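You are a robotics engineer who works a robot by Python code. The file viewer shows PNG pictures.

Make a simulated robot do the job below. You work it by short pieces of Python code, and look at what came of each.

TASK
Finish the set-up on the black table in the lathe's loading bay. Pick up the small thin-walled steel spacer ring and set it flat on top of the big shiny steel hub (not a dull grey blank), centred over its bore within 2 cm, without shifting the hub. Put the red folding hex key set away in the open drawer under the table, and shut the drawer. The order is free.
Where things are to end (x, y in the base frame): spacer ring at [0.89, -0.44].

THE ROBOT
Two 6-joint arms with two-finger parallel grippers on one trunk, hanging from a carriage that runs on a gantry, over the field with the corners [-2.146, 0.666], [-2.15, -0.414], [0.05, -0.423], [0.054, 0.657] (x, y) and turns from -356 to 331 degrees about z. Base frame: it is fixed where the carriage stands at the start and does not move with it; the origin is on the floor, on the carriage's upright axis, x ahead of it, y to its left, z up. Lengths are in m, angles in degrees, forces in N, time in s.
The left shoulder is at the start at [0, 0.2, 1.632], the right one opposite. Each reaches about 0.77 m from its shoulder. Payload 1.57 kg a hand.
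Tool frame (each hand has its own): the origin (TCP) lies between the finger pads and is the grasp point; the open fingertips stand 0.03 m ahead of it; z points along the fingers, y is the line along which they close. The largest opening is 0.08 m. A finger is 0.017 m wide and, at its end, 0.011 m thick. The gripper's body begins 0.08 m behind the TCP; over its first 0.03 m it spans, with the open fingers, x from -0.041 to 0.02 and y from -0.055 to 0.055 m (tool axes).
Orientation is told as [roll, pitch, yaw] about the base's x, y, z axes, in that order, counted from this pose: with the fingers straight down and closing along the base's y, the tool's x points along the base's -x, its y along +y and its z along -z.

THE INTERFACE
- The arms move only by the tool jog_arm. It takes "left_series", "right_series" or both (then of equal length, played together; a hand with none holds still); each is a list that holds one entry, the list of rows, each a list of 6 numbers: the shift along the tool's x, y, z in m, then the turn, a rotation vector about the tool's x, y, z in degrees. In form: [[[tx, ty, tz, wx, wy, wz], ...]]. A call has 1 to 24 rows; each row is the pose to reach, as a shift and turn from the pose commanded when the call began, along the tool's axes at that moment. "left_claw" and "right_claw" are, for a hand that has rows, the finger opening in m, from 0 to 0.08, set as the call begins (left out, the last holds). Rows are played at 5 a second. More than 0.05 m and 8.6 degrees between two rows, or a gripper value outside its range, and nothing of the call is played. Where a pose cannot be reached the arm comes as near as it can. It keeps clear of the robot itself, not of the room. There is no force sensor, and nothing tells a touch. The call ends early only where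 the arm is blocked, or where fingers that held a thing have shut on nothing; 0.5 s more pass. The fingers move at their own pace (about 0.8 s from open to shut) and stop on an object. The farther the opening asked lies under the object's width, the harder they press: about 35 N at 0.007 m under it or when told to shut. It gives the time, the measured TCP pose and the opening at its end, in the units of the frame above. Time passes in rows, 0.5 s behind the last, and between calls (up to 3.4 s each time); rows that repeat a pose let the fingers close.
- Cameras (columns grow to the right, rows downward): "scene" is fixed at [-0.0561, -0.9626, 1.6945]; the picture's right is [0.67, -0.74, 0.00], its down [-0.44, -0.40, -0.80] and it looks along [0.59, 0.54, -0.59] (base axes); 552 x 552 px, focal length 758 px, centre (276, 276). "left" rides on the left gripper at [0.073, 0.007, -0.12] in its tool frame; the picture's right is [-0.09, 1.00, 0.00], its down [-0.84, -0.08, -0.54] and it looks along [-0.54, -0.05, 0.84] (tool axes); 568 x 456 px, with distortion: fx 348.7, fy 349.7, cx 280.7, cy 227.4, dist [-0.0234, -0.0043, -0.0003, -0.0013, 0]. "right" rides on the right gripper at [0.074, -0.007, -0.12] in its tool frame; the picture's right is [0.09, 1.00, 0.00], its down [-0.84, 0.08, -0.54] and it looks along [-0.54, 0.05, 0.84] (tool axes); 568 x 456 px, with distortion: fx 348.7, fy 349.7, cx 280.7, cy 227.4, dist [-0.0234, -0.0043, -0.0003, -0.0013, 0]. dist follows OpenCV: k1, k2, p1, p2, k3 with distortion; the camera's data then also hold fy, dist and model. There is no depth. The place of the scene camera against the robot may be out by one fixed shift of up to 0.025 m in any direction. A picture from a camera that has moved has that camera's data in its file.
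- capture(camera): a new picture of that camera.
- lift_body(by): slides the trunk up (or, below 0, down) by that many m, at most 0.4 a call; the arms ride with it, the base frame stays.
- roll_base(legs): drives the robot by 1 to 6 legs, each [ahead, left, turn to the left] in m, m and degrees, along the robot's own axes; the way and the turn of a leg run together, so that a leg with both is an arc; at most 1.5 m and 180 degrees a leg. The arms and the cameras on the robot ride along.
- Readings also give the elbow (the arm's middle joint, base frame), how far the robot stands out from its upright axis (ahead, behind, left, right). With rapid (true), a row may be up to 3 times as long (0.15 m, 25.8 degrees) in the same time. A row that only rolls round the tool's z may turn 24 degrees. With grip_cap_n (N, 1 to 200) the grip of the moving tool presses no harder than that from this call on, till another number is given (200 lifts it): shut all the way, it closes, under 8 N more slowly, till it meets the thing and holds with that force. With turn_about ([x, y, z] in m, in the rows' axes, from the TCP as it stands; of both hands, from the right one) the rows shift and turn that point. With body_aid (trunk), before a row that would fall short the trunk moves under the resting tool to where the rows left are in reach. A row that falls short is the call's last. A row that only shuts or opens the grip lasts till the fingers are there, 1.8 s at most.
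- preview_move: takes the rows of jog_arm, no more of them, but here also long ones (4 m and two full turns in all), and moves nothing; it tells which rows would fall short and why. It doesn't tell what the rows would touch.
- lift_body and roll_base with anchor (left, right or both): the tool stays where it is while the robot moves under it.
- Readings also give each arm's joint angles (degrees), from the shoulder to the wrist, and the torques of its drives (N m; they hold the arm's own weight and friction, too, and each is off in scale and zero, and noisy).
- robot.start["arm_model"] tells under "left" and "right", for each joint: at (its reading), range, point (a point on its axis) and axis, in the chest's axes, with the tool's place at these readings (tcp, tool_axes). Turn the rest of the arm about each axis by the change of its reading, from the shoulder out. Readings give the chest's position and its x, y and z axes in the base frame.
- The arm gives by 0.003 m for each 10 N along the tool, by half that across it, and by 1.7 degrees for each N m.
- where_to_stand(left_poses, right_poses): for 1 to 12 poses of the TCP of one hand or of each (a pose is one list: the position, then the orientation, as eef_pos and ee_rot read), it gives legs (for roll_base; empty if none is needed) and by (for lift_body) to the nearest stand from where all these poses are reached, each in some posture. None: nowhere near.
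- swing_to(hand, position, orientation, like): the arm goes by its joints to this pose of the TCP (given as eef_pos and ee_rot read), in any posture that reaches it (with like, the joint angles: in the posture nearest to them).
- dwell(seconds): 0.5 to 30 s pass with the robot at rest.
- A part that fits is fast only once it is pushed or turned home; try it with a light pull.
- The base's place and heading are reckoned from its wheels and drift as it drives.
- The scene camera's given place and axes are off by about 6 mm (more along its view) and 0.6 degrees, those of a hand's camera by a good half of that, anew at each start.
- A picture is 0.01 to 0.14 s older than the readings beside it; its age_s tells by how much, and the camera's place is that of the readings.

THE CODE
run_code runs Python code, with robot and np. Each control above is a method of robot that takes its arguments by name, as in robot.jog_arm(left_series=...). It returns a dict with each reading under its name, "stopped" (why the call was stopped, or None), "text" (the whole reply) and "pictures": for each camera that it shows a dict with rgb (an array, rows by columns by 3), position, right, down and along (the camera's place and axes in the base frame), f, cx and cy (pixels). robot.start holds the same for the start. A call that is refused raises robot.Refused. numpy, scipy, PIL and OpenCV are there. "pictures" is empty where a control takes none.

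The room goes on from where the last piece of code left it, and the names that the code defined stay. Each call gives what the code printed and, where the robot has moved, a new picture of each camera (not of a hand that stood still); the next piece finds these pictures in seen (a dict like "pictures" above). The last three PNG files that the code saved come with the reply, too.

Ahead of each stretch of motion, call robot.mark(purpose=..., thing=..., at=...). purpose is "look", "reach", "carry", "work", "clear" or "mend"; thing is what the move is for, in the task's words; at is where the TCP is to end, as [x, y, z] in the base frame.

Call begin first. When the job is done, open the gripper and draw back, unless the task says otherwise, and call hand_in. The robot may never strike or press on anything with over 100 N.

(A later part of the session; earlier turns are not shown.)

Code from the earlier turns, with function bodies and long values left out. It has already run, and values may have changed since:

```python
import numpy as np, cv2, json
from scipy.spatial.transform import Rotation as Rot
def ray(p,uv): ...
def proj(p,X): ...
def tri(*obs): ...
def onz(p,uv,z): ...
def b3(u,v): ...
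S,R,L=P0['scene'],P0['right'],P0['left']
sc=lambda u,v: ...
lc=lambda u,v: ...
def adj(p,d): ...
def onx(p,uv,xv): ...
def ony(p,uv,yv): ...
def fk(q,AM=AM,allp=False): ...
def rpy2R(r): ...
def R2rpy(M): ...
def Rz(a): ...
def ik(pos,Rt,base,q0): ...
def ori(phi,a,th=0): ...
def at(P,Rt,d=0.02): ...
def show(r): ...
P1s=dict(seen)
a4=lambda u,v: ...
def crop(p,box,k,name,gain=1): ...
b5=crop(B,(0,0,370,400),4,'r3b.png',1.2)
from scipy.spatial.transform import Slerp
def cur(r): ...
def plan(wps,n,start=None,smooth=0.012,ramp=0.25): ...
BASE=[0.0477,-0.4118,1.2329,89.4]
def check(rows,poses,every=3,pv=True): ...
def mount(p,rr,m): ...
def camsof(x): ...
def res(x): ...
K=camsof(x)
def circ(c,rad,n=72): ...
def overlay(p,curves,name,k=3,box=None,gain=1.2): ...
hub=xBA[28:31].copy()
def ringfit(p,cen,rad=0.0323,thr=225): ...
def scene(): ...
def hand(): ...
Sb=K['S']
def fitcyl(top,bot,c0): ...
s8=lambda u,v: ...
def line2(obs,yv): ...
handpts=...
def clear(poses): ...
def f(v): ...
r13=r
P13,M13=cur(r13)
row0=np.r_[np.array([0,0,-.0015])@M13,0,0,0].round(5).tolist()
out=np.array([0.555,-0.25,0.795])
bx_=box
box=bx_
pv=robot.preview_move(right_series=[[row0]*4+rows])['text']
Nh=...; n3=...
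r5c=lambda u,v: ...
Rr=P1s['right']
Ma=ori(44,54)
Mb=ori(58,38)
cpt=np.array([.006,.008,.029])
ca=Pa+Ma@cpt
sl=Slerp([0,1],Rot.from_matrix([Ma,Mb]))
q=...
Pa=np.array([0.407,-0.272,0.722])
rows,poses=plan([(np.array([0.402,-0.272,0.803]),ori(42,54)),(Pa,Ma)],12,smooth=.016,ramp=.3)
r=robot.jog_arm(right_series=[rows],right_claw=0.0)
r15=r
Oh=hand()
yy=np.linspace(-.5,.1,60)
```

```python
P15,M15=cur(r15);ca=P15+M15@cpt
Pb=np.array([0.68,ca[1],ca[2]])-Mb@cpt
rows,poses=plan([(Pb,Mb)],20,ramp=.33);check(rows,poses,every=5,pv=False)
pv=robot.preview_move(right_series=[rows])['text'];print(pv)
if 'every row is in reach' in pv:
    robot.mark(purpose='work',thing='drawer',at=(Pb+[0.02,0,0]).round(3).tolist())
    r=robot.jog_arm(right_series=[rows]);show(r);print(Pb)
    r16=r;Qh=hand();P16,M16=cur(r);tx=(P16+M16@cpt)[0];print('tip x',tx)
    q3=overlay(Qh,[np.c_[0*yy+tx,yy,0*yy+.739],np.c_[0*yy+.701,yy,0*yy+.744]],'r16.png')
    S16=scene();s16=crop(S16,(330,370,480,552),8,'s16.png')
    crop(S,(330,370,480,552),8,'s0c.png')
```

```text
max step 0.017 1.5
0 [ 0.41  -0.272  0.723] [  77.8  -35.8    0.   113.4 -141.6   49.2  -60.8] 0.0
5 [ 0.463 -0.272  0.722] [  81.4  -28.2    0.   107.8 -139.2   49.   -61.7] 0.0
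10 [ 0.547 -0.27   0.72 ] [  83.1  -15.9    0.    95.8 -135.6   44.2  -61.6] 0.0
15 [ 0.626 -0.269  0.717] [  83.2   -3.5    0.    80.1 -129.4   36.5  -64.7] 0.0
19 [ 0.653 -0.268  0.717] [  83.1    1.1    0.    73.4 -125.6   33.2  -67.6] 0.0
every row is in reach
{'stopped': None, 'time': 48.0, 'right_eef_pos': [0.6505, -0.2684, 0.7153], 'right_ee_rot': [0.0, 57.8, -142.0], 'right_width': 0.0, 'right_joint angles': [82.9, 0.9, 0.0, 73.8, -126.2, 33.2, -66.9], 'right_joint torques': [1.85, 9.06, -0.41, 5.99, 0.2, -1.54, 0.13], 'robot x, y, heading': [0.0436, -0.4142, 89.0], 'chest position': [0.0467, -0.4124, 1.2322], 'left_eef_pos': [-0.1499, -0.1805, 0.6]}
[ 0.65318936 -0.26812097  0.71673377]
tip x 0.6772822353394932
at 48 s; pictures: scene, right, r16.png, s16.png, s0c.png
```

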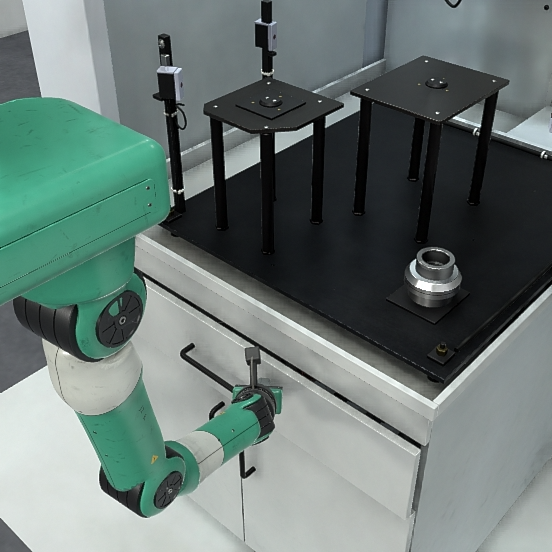

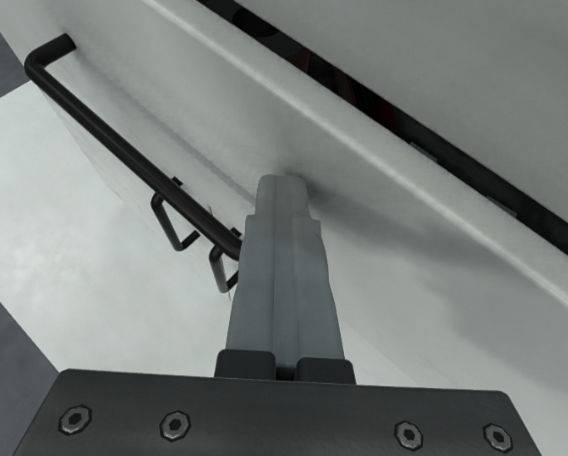

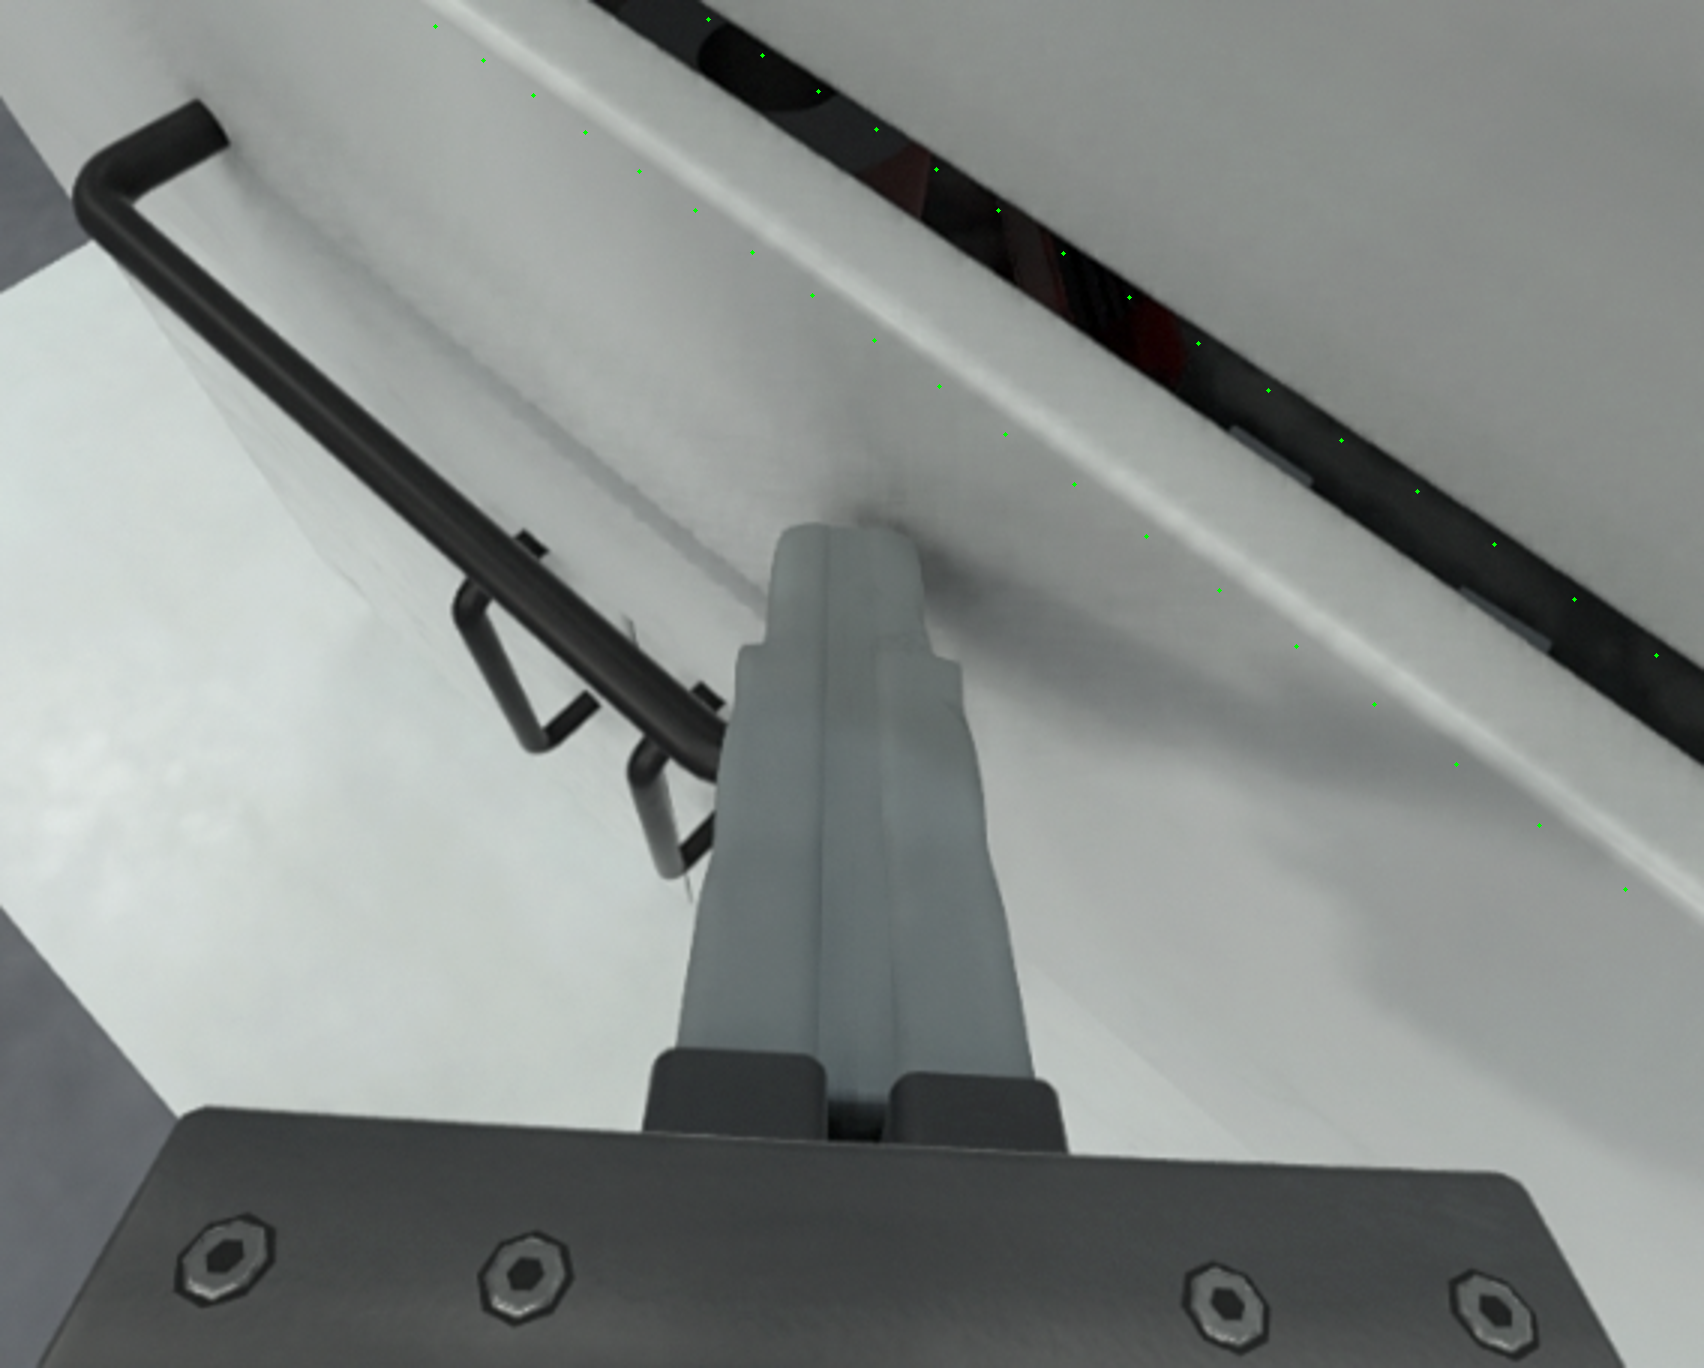

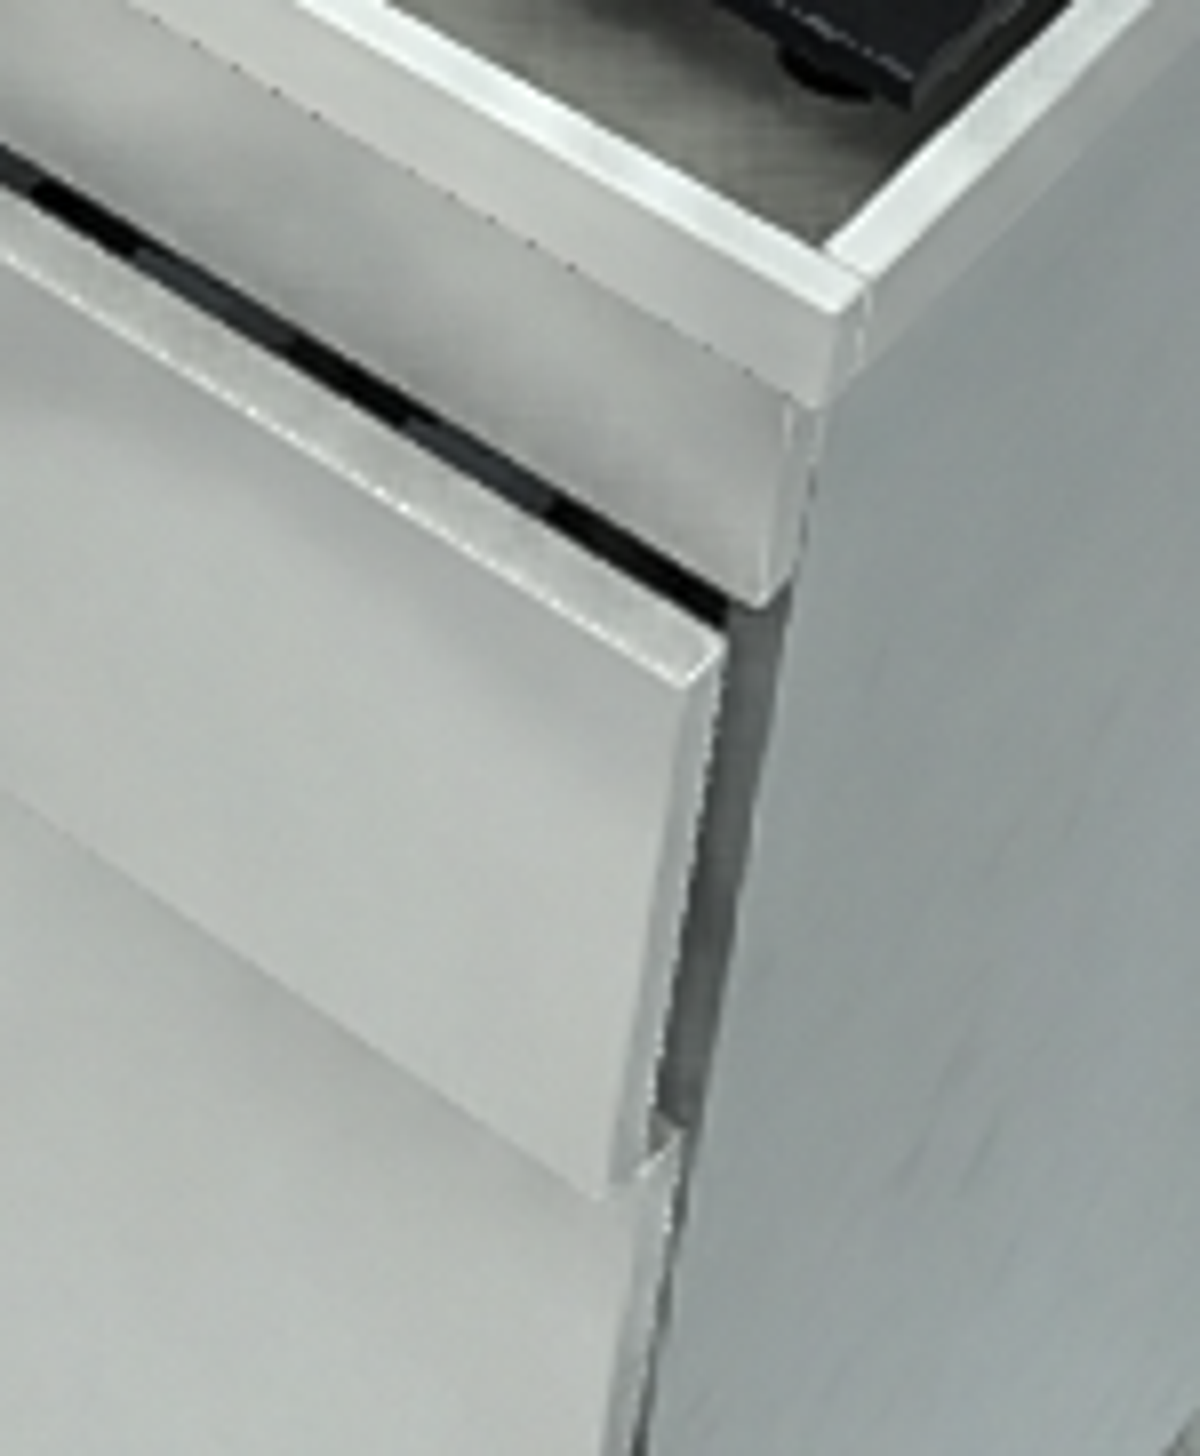

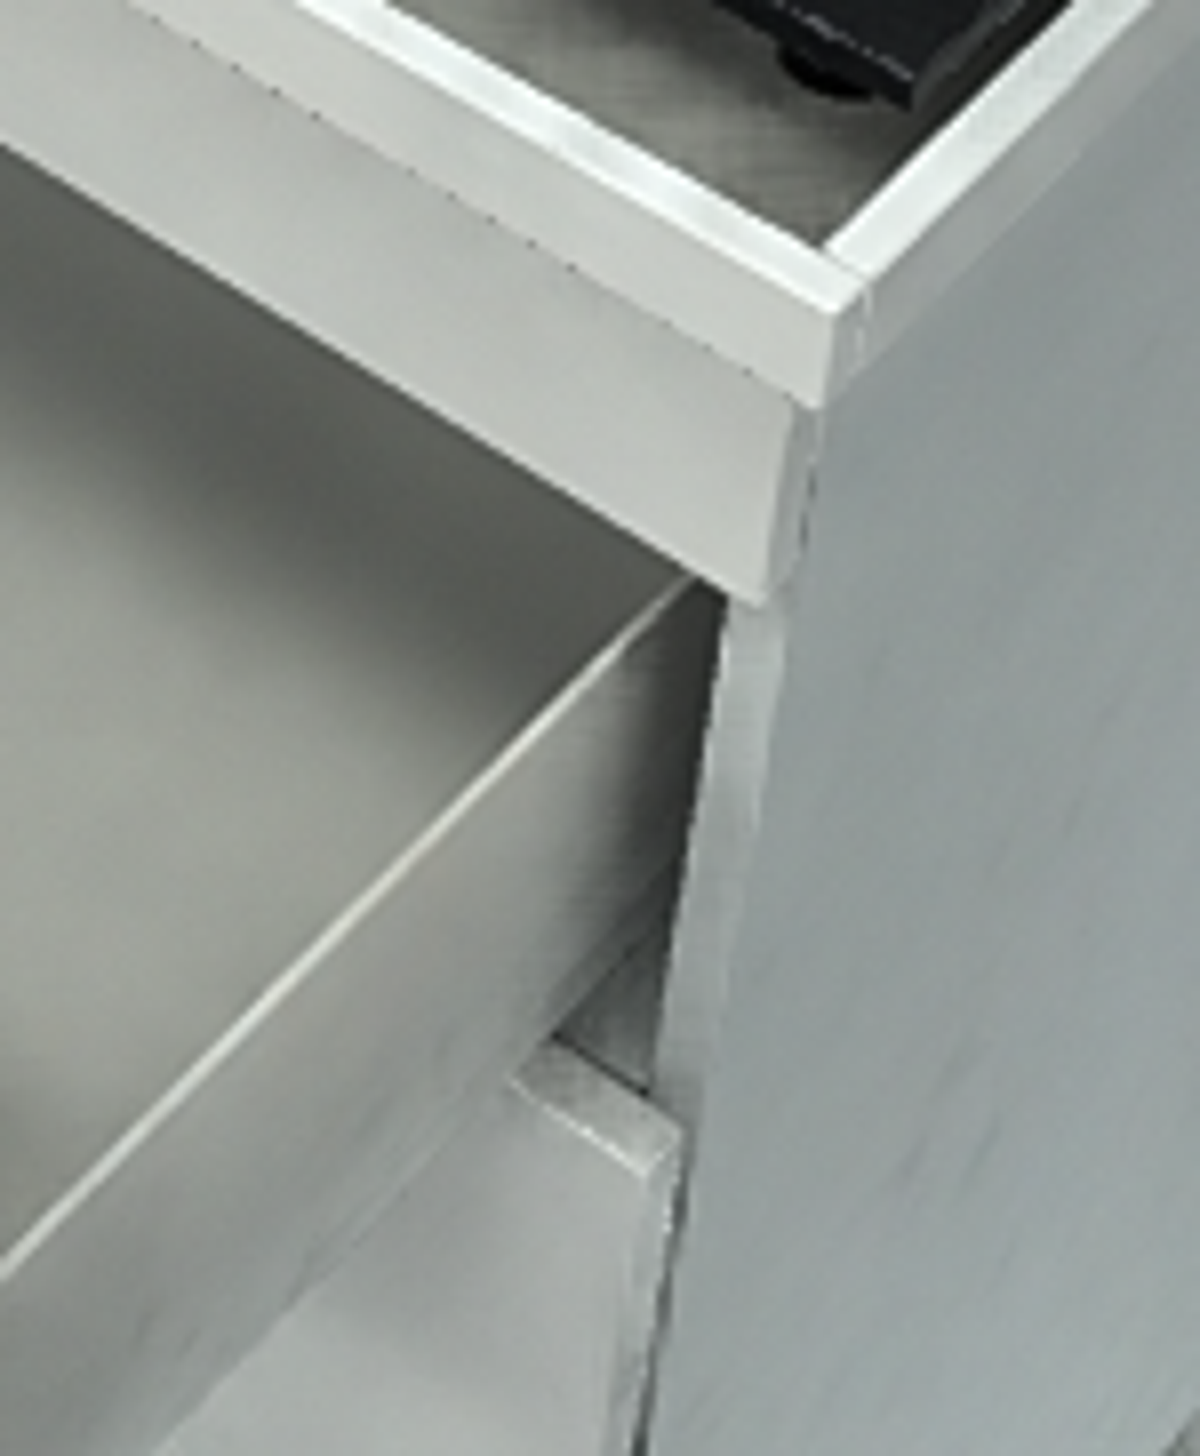

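```python
c=onz(S16,s16(682,686),.739);print(c)
for n,uv in(('drawer top outer',(682,686)),('drawer top inner',(724,642)),('drawer bottom outer',(603,1200)),('apron outer',(762,606)),('apron inner',(793,577)),('door outer',(645,1175)),('door inner',(684,1130)),('carcass',(770,720)),('carcass2',(706,1100))): print(n,ony(S16,s16(*uv),c[1]))
print('hand view',[onz(Qh,q3(*uv),z)[0] for uv,z in(((1000,405),.739),((1100,340),.739),((1200,328),.744))])
```

```text
[ 0.6783 -0.5744  0.739 ]
drawer top outer [ 0.6783 -0.5744  0.739 ]
drawer top inner [ 0.6931 -0.5744  0.7392]
drawer bottom outer [ 0.6793 -0.5744  0.571 ]
apron outer [ 0.7069 -0.5744  0.7381]
apron inner [ 0.7184 -0.5744  0.737 ]
door outer [ 0.6968 -0.5744  0.5618]
door inner [ 0.7116 -0.5744  0.5626]
carcass [ 0.7191 -0.5744  0.6924]
carcass2 [ 0.7197 -0.5744  0.5651]
hand view [np.float64(0.6803), np.float64(0.6976), np.float64(0.7032)]
at 48 s; pictures: none, as the robot has not moved
```

```python
rows,poses=plan([(P16+[0.025,0,0],M16)],6,ramp=.4)
r=robot.jog_arm(right_series=[rows]);show(r)
r17=r;Uh=hand();u3=crop(Uh,(0,0,568,456),3,'r17.png',1.2)
S17=scene();crop(S17,(330,370,480,552),8,'s17.png')
```

```text
{'stopped': None, 'time': 49.6, 'right_eef_pos': [0.6682, -0.2695, 0.7154], 'right_ee_rot': [-0.5, 57.8, -142.1], 'right_width': 0.0, 'right_joint angles': [83.5, 5.1, 0.0, 69.1, -125.0, 33.6, -68.4], 'right_joint torques': [3.86, 13.75, -0.17, 6.84, 0.19, -2.82, 0.12], 'robot x, y, heading': [0.0435, -0.4142, 89.0], 'chest position': [0.0446, -0.4123, 1.2332], 'left_eef_pos': [-0.1538, -0.1811, 0.6008]}
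at 50 s; pictures: scene, right, r17.png, s17.png
```

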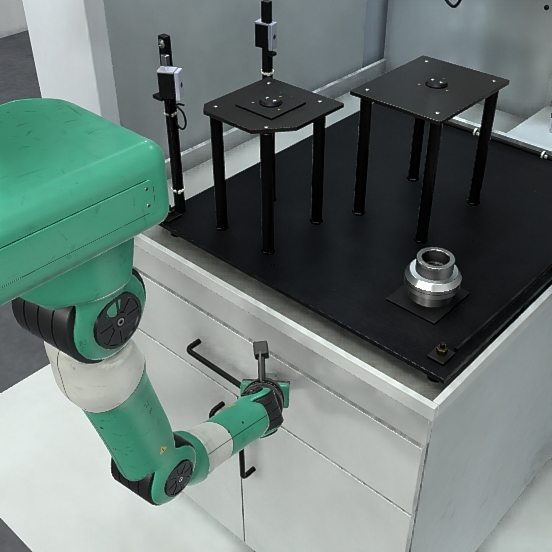

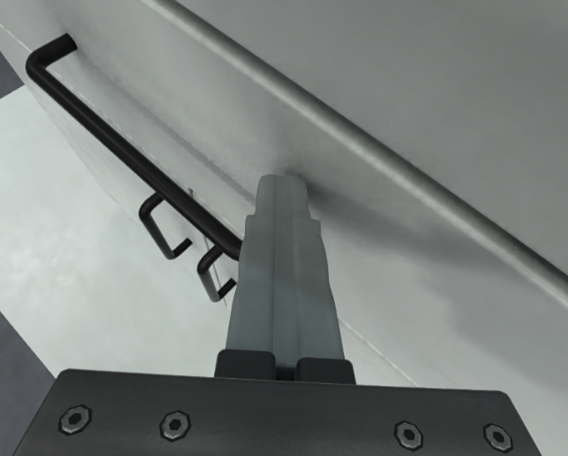

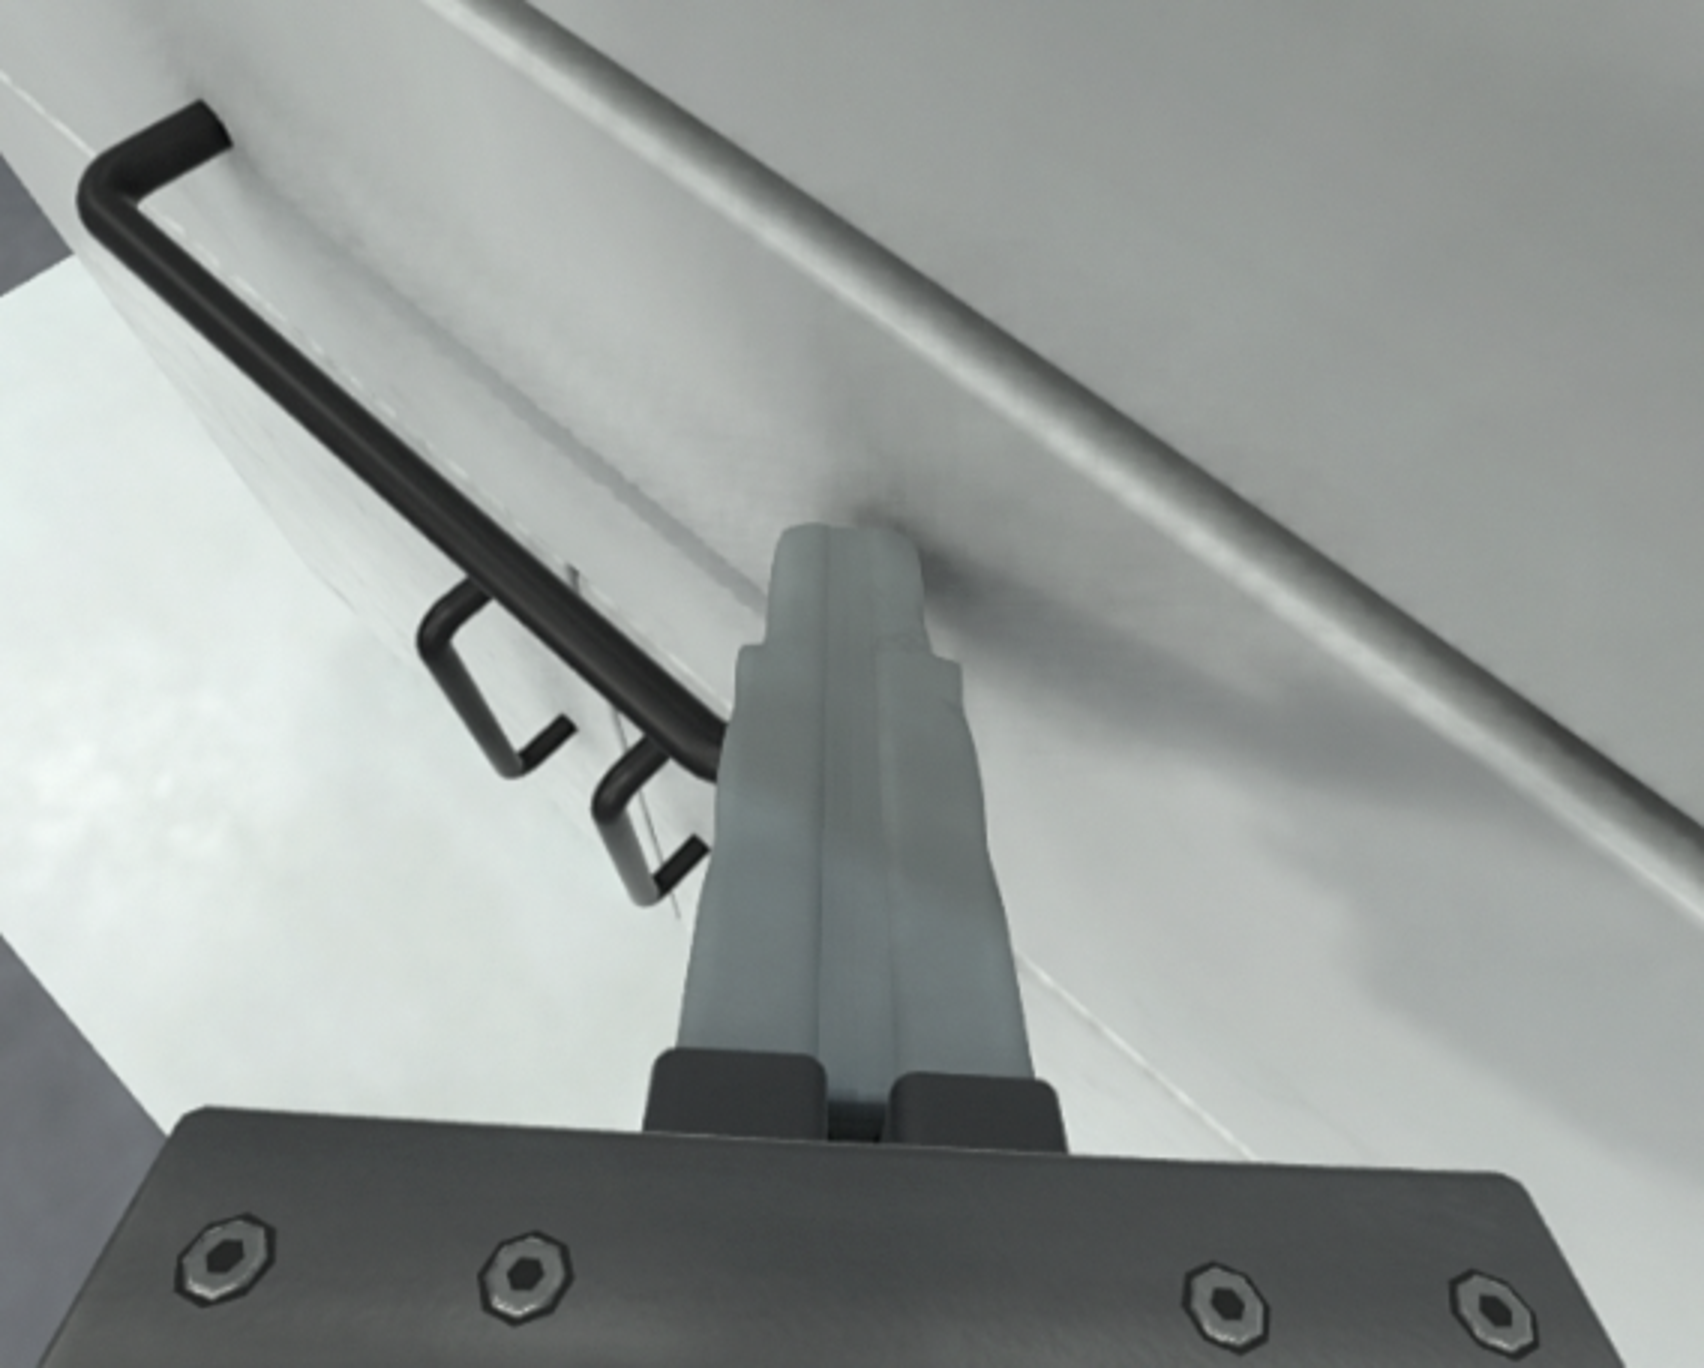

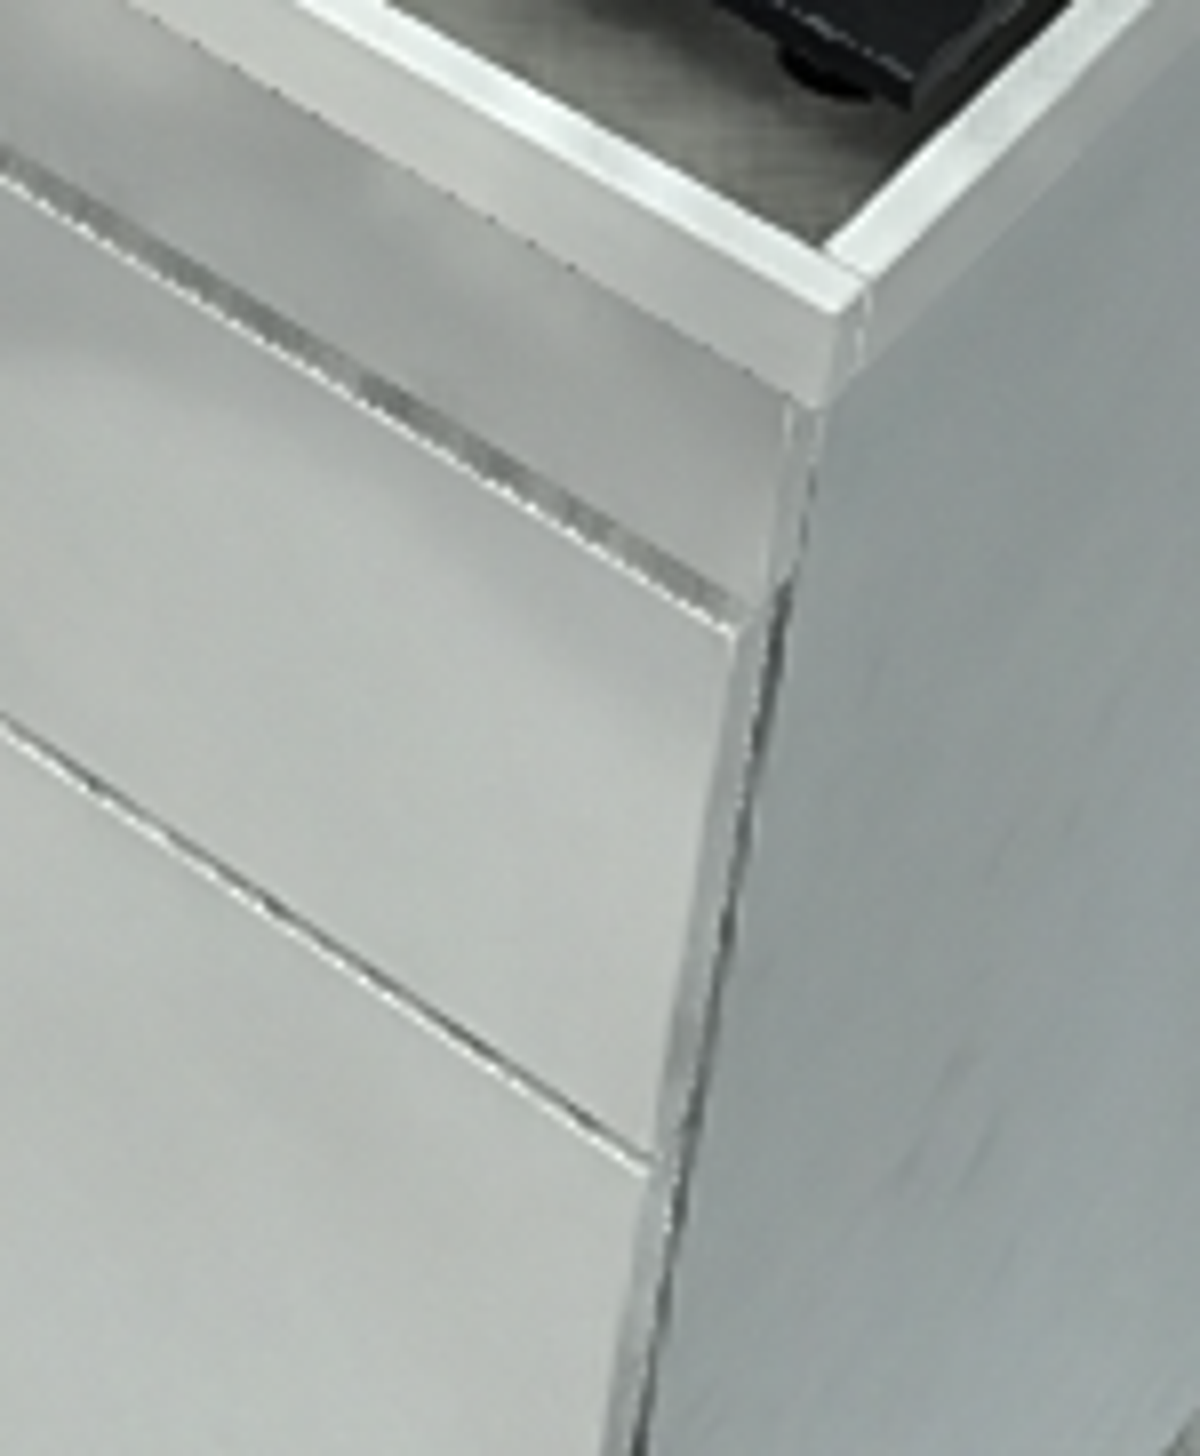

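```python
P17,M17=cur(r17);d=np.array([-0.14,-0.005,0.04])
rows=[np.r_[(d*t)@M17,0,0,0].round(5).tolist() for t in(.12,.29,.49,.69,.86,.96,1)]
robot.mark(purpose='clear',thing='drawer',at=(P17+d+[.01,0,0]).round(3).tolist())
r=robot.jog_arm(right_series=[rows],right_claw=0.08);show(r)
S18=scene();crop(S18,(330,370,480,552),6,'s18.png')
overlay(S18,[circ(hub+[0,0,.025],.0323),circ(hub,.0415)],'s18b.png',k=10,box=(380,230,490,330),gain=1)
```

```text
{'stopped': None, 'time': 51.5, 'right_eef_pos': [0.5399, -0.2731, 0.755], 'right_ee_rot': [0.6, 57.9, -141.9], 'right_width': 0.0798, 'right_joint angles': [78.7, -22.7, 0.0, 104.9, -137.9, 34.6, -51.9], 'right_joint torques': [-0.49, 1.35, -0.09, 5.5, 0.39, -0.59, 0.0], 'robot x, y, heading': [0.0436, -0.4142, 89.0], 'chest position': [0.0465, -0.4129, 1.2329], 'left_eef_pos': [-0.1494, -0.1823, 0.5994]}
at 51 s; pictures: scene, right, left, s18.png, s18b.png
```

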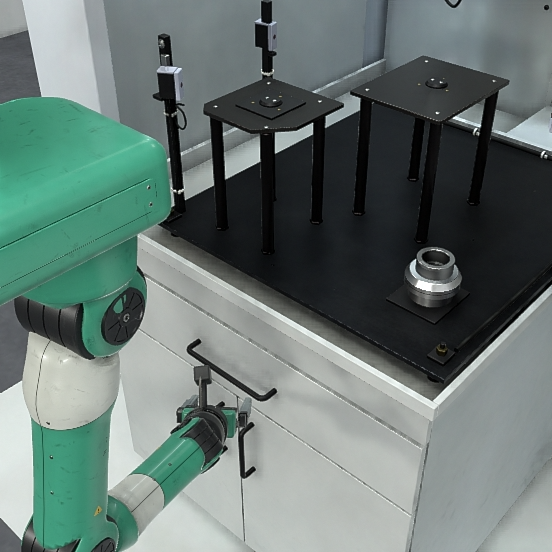

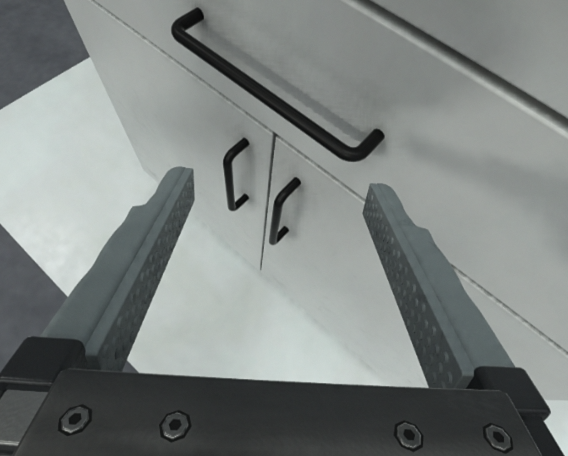

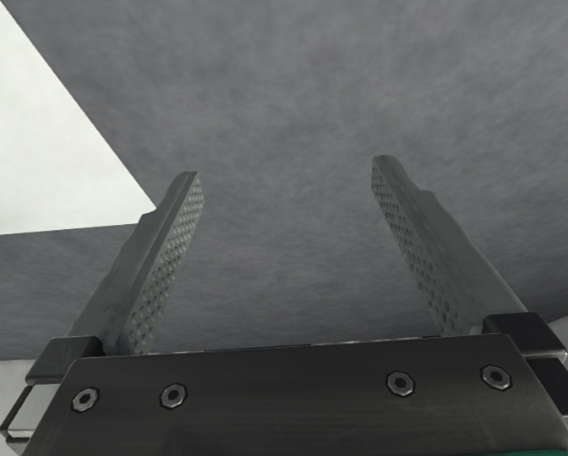

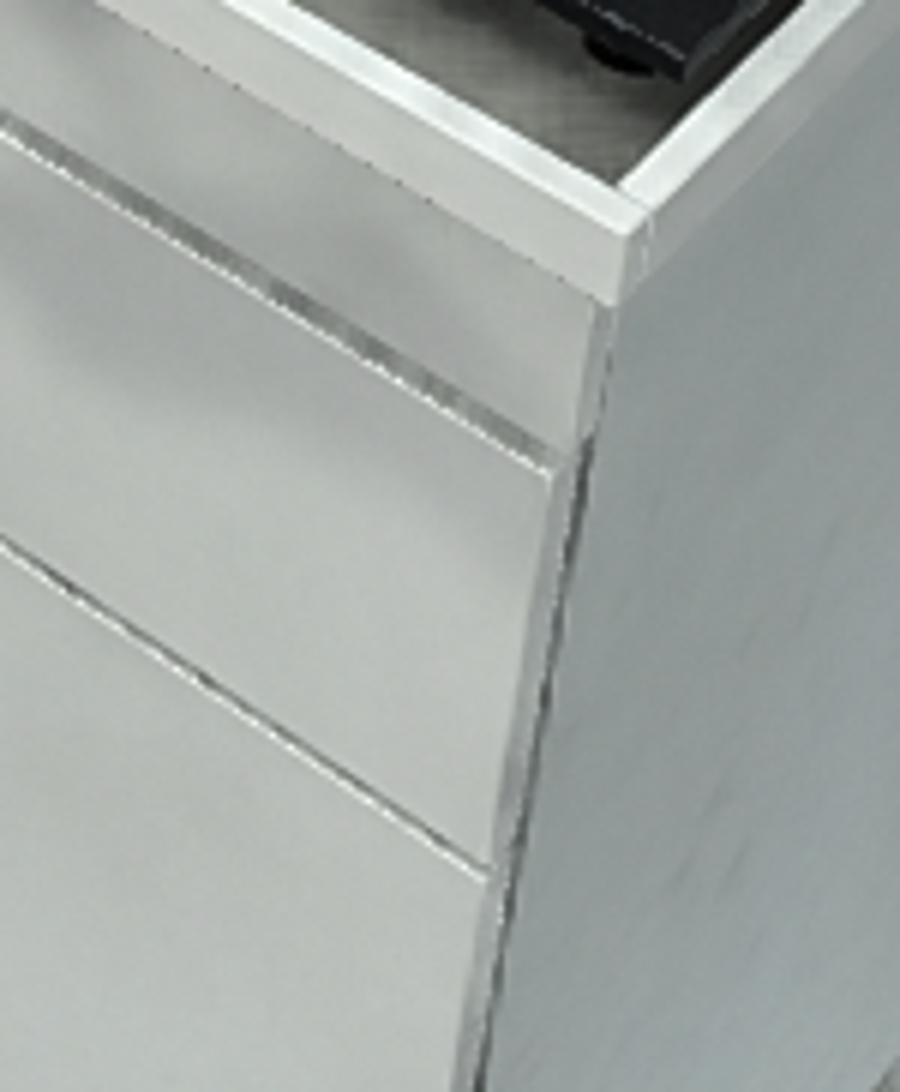

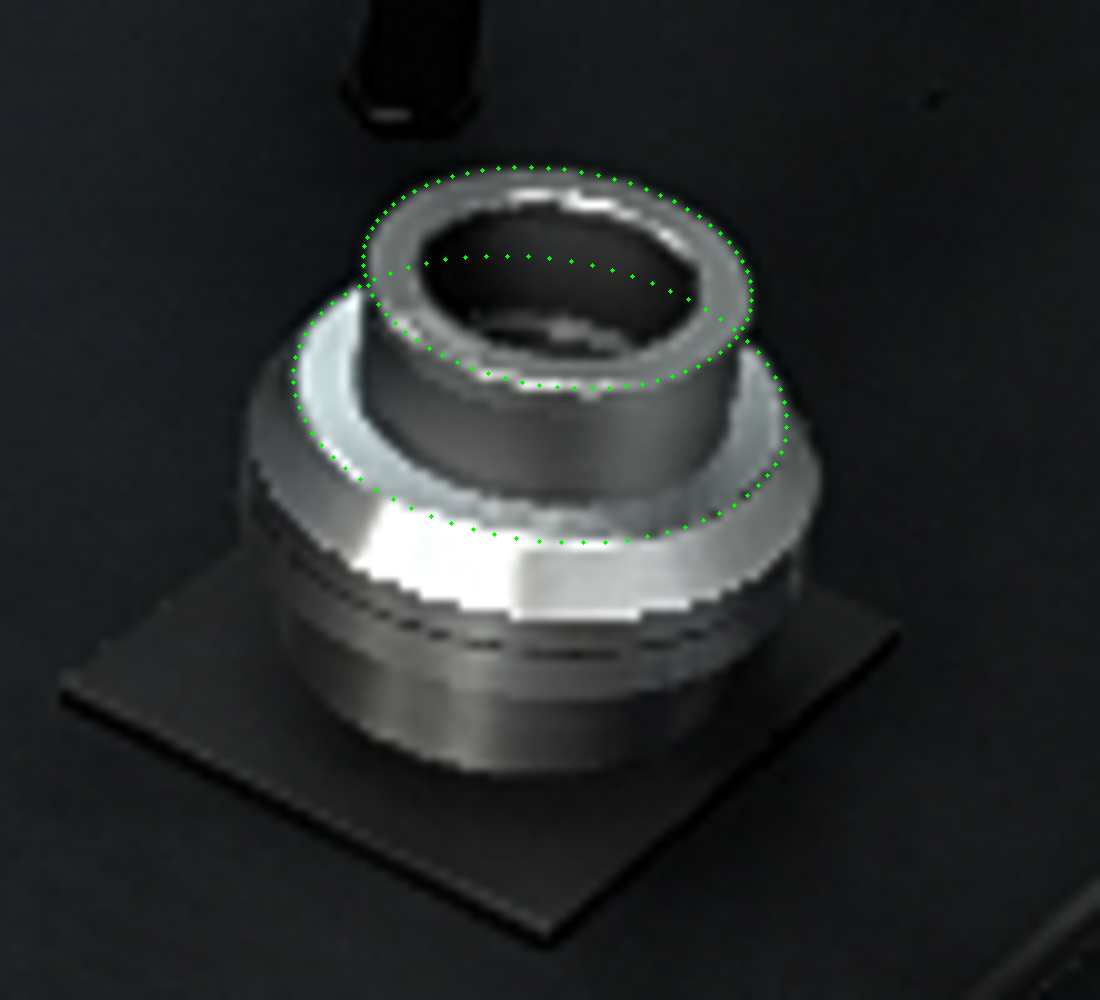

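Request:
hand_in()

```text
Handed in.
```

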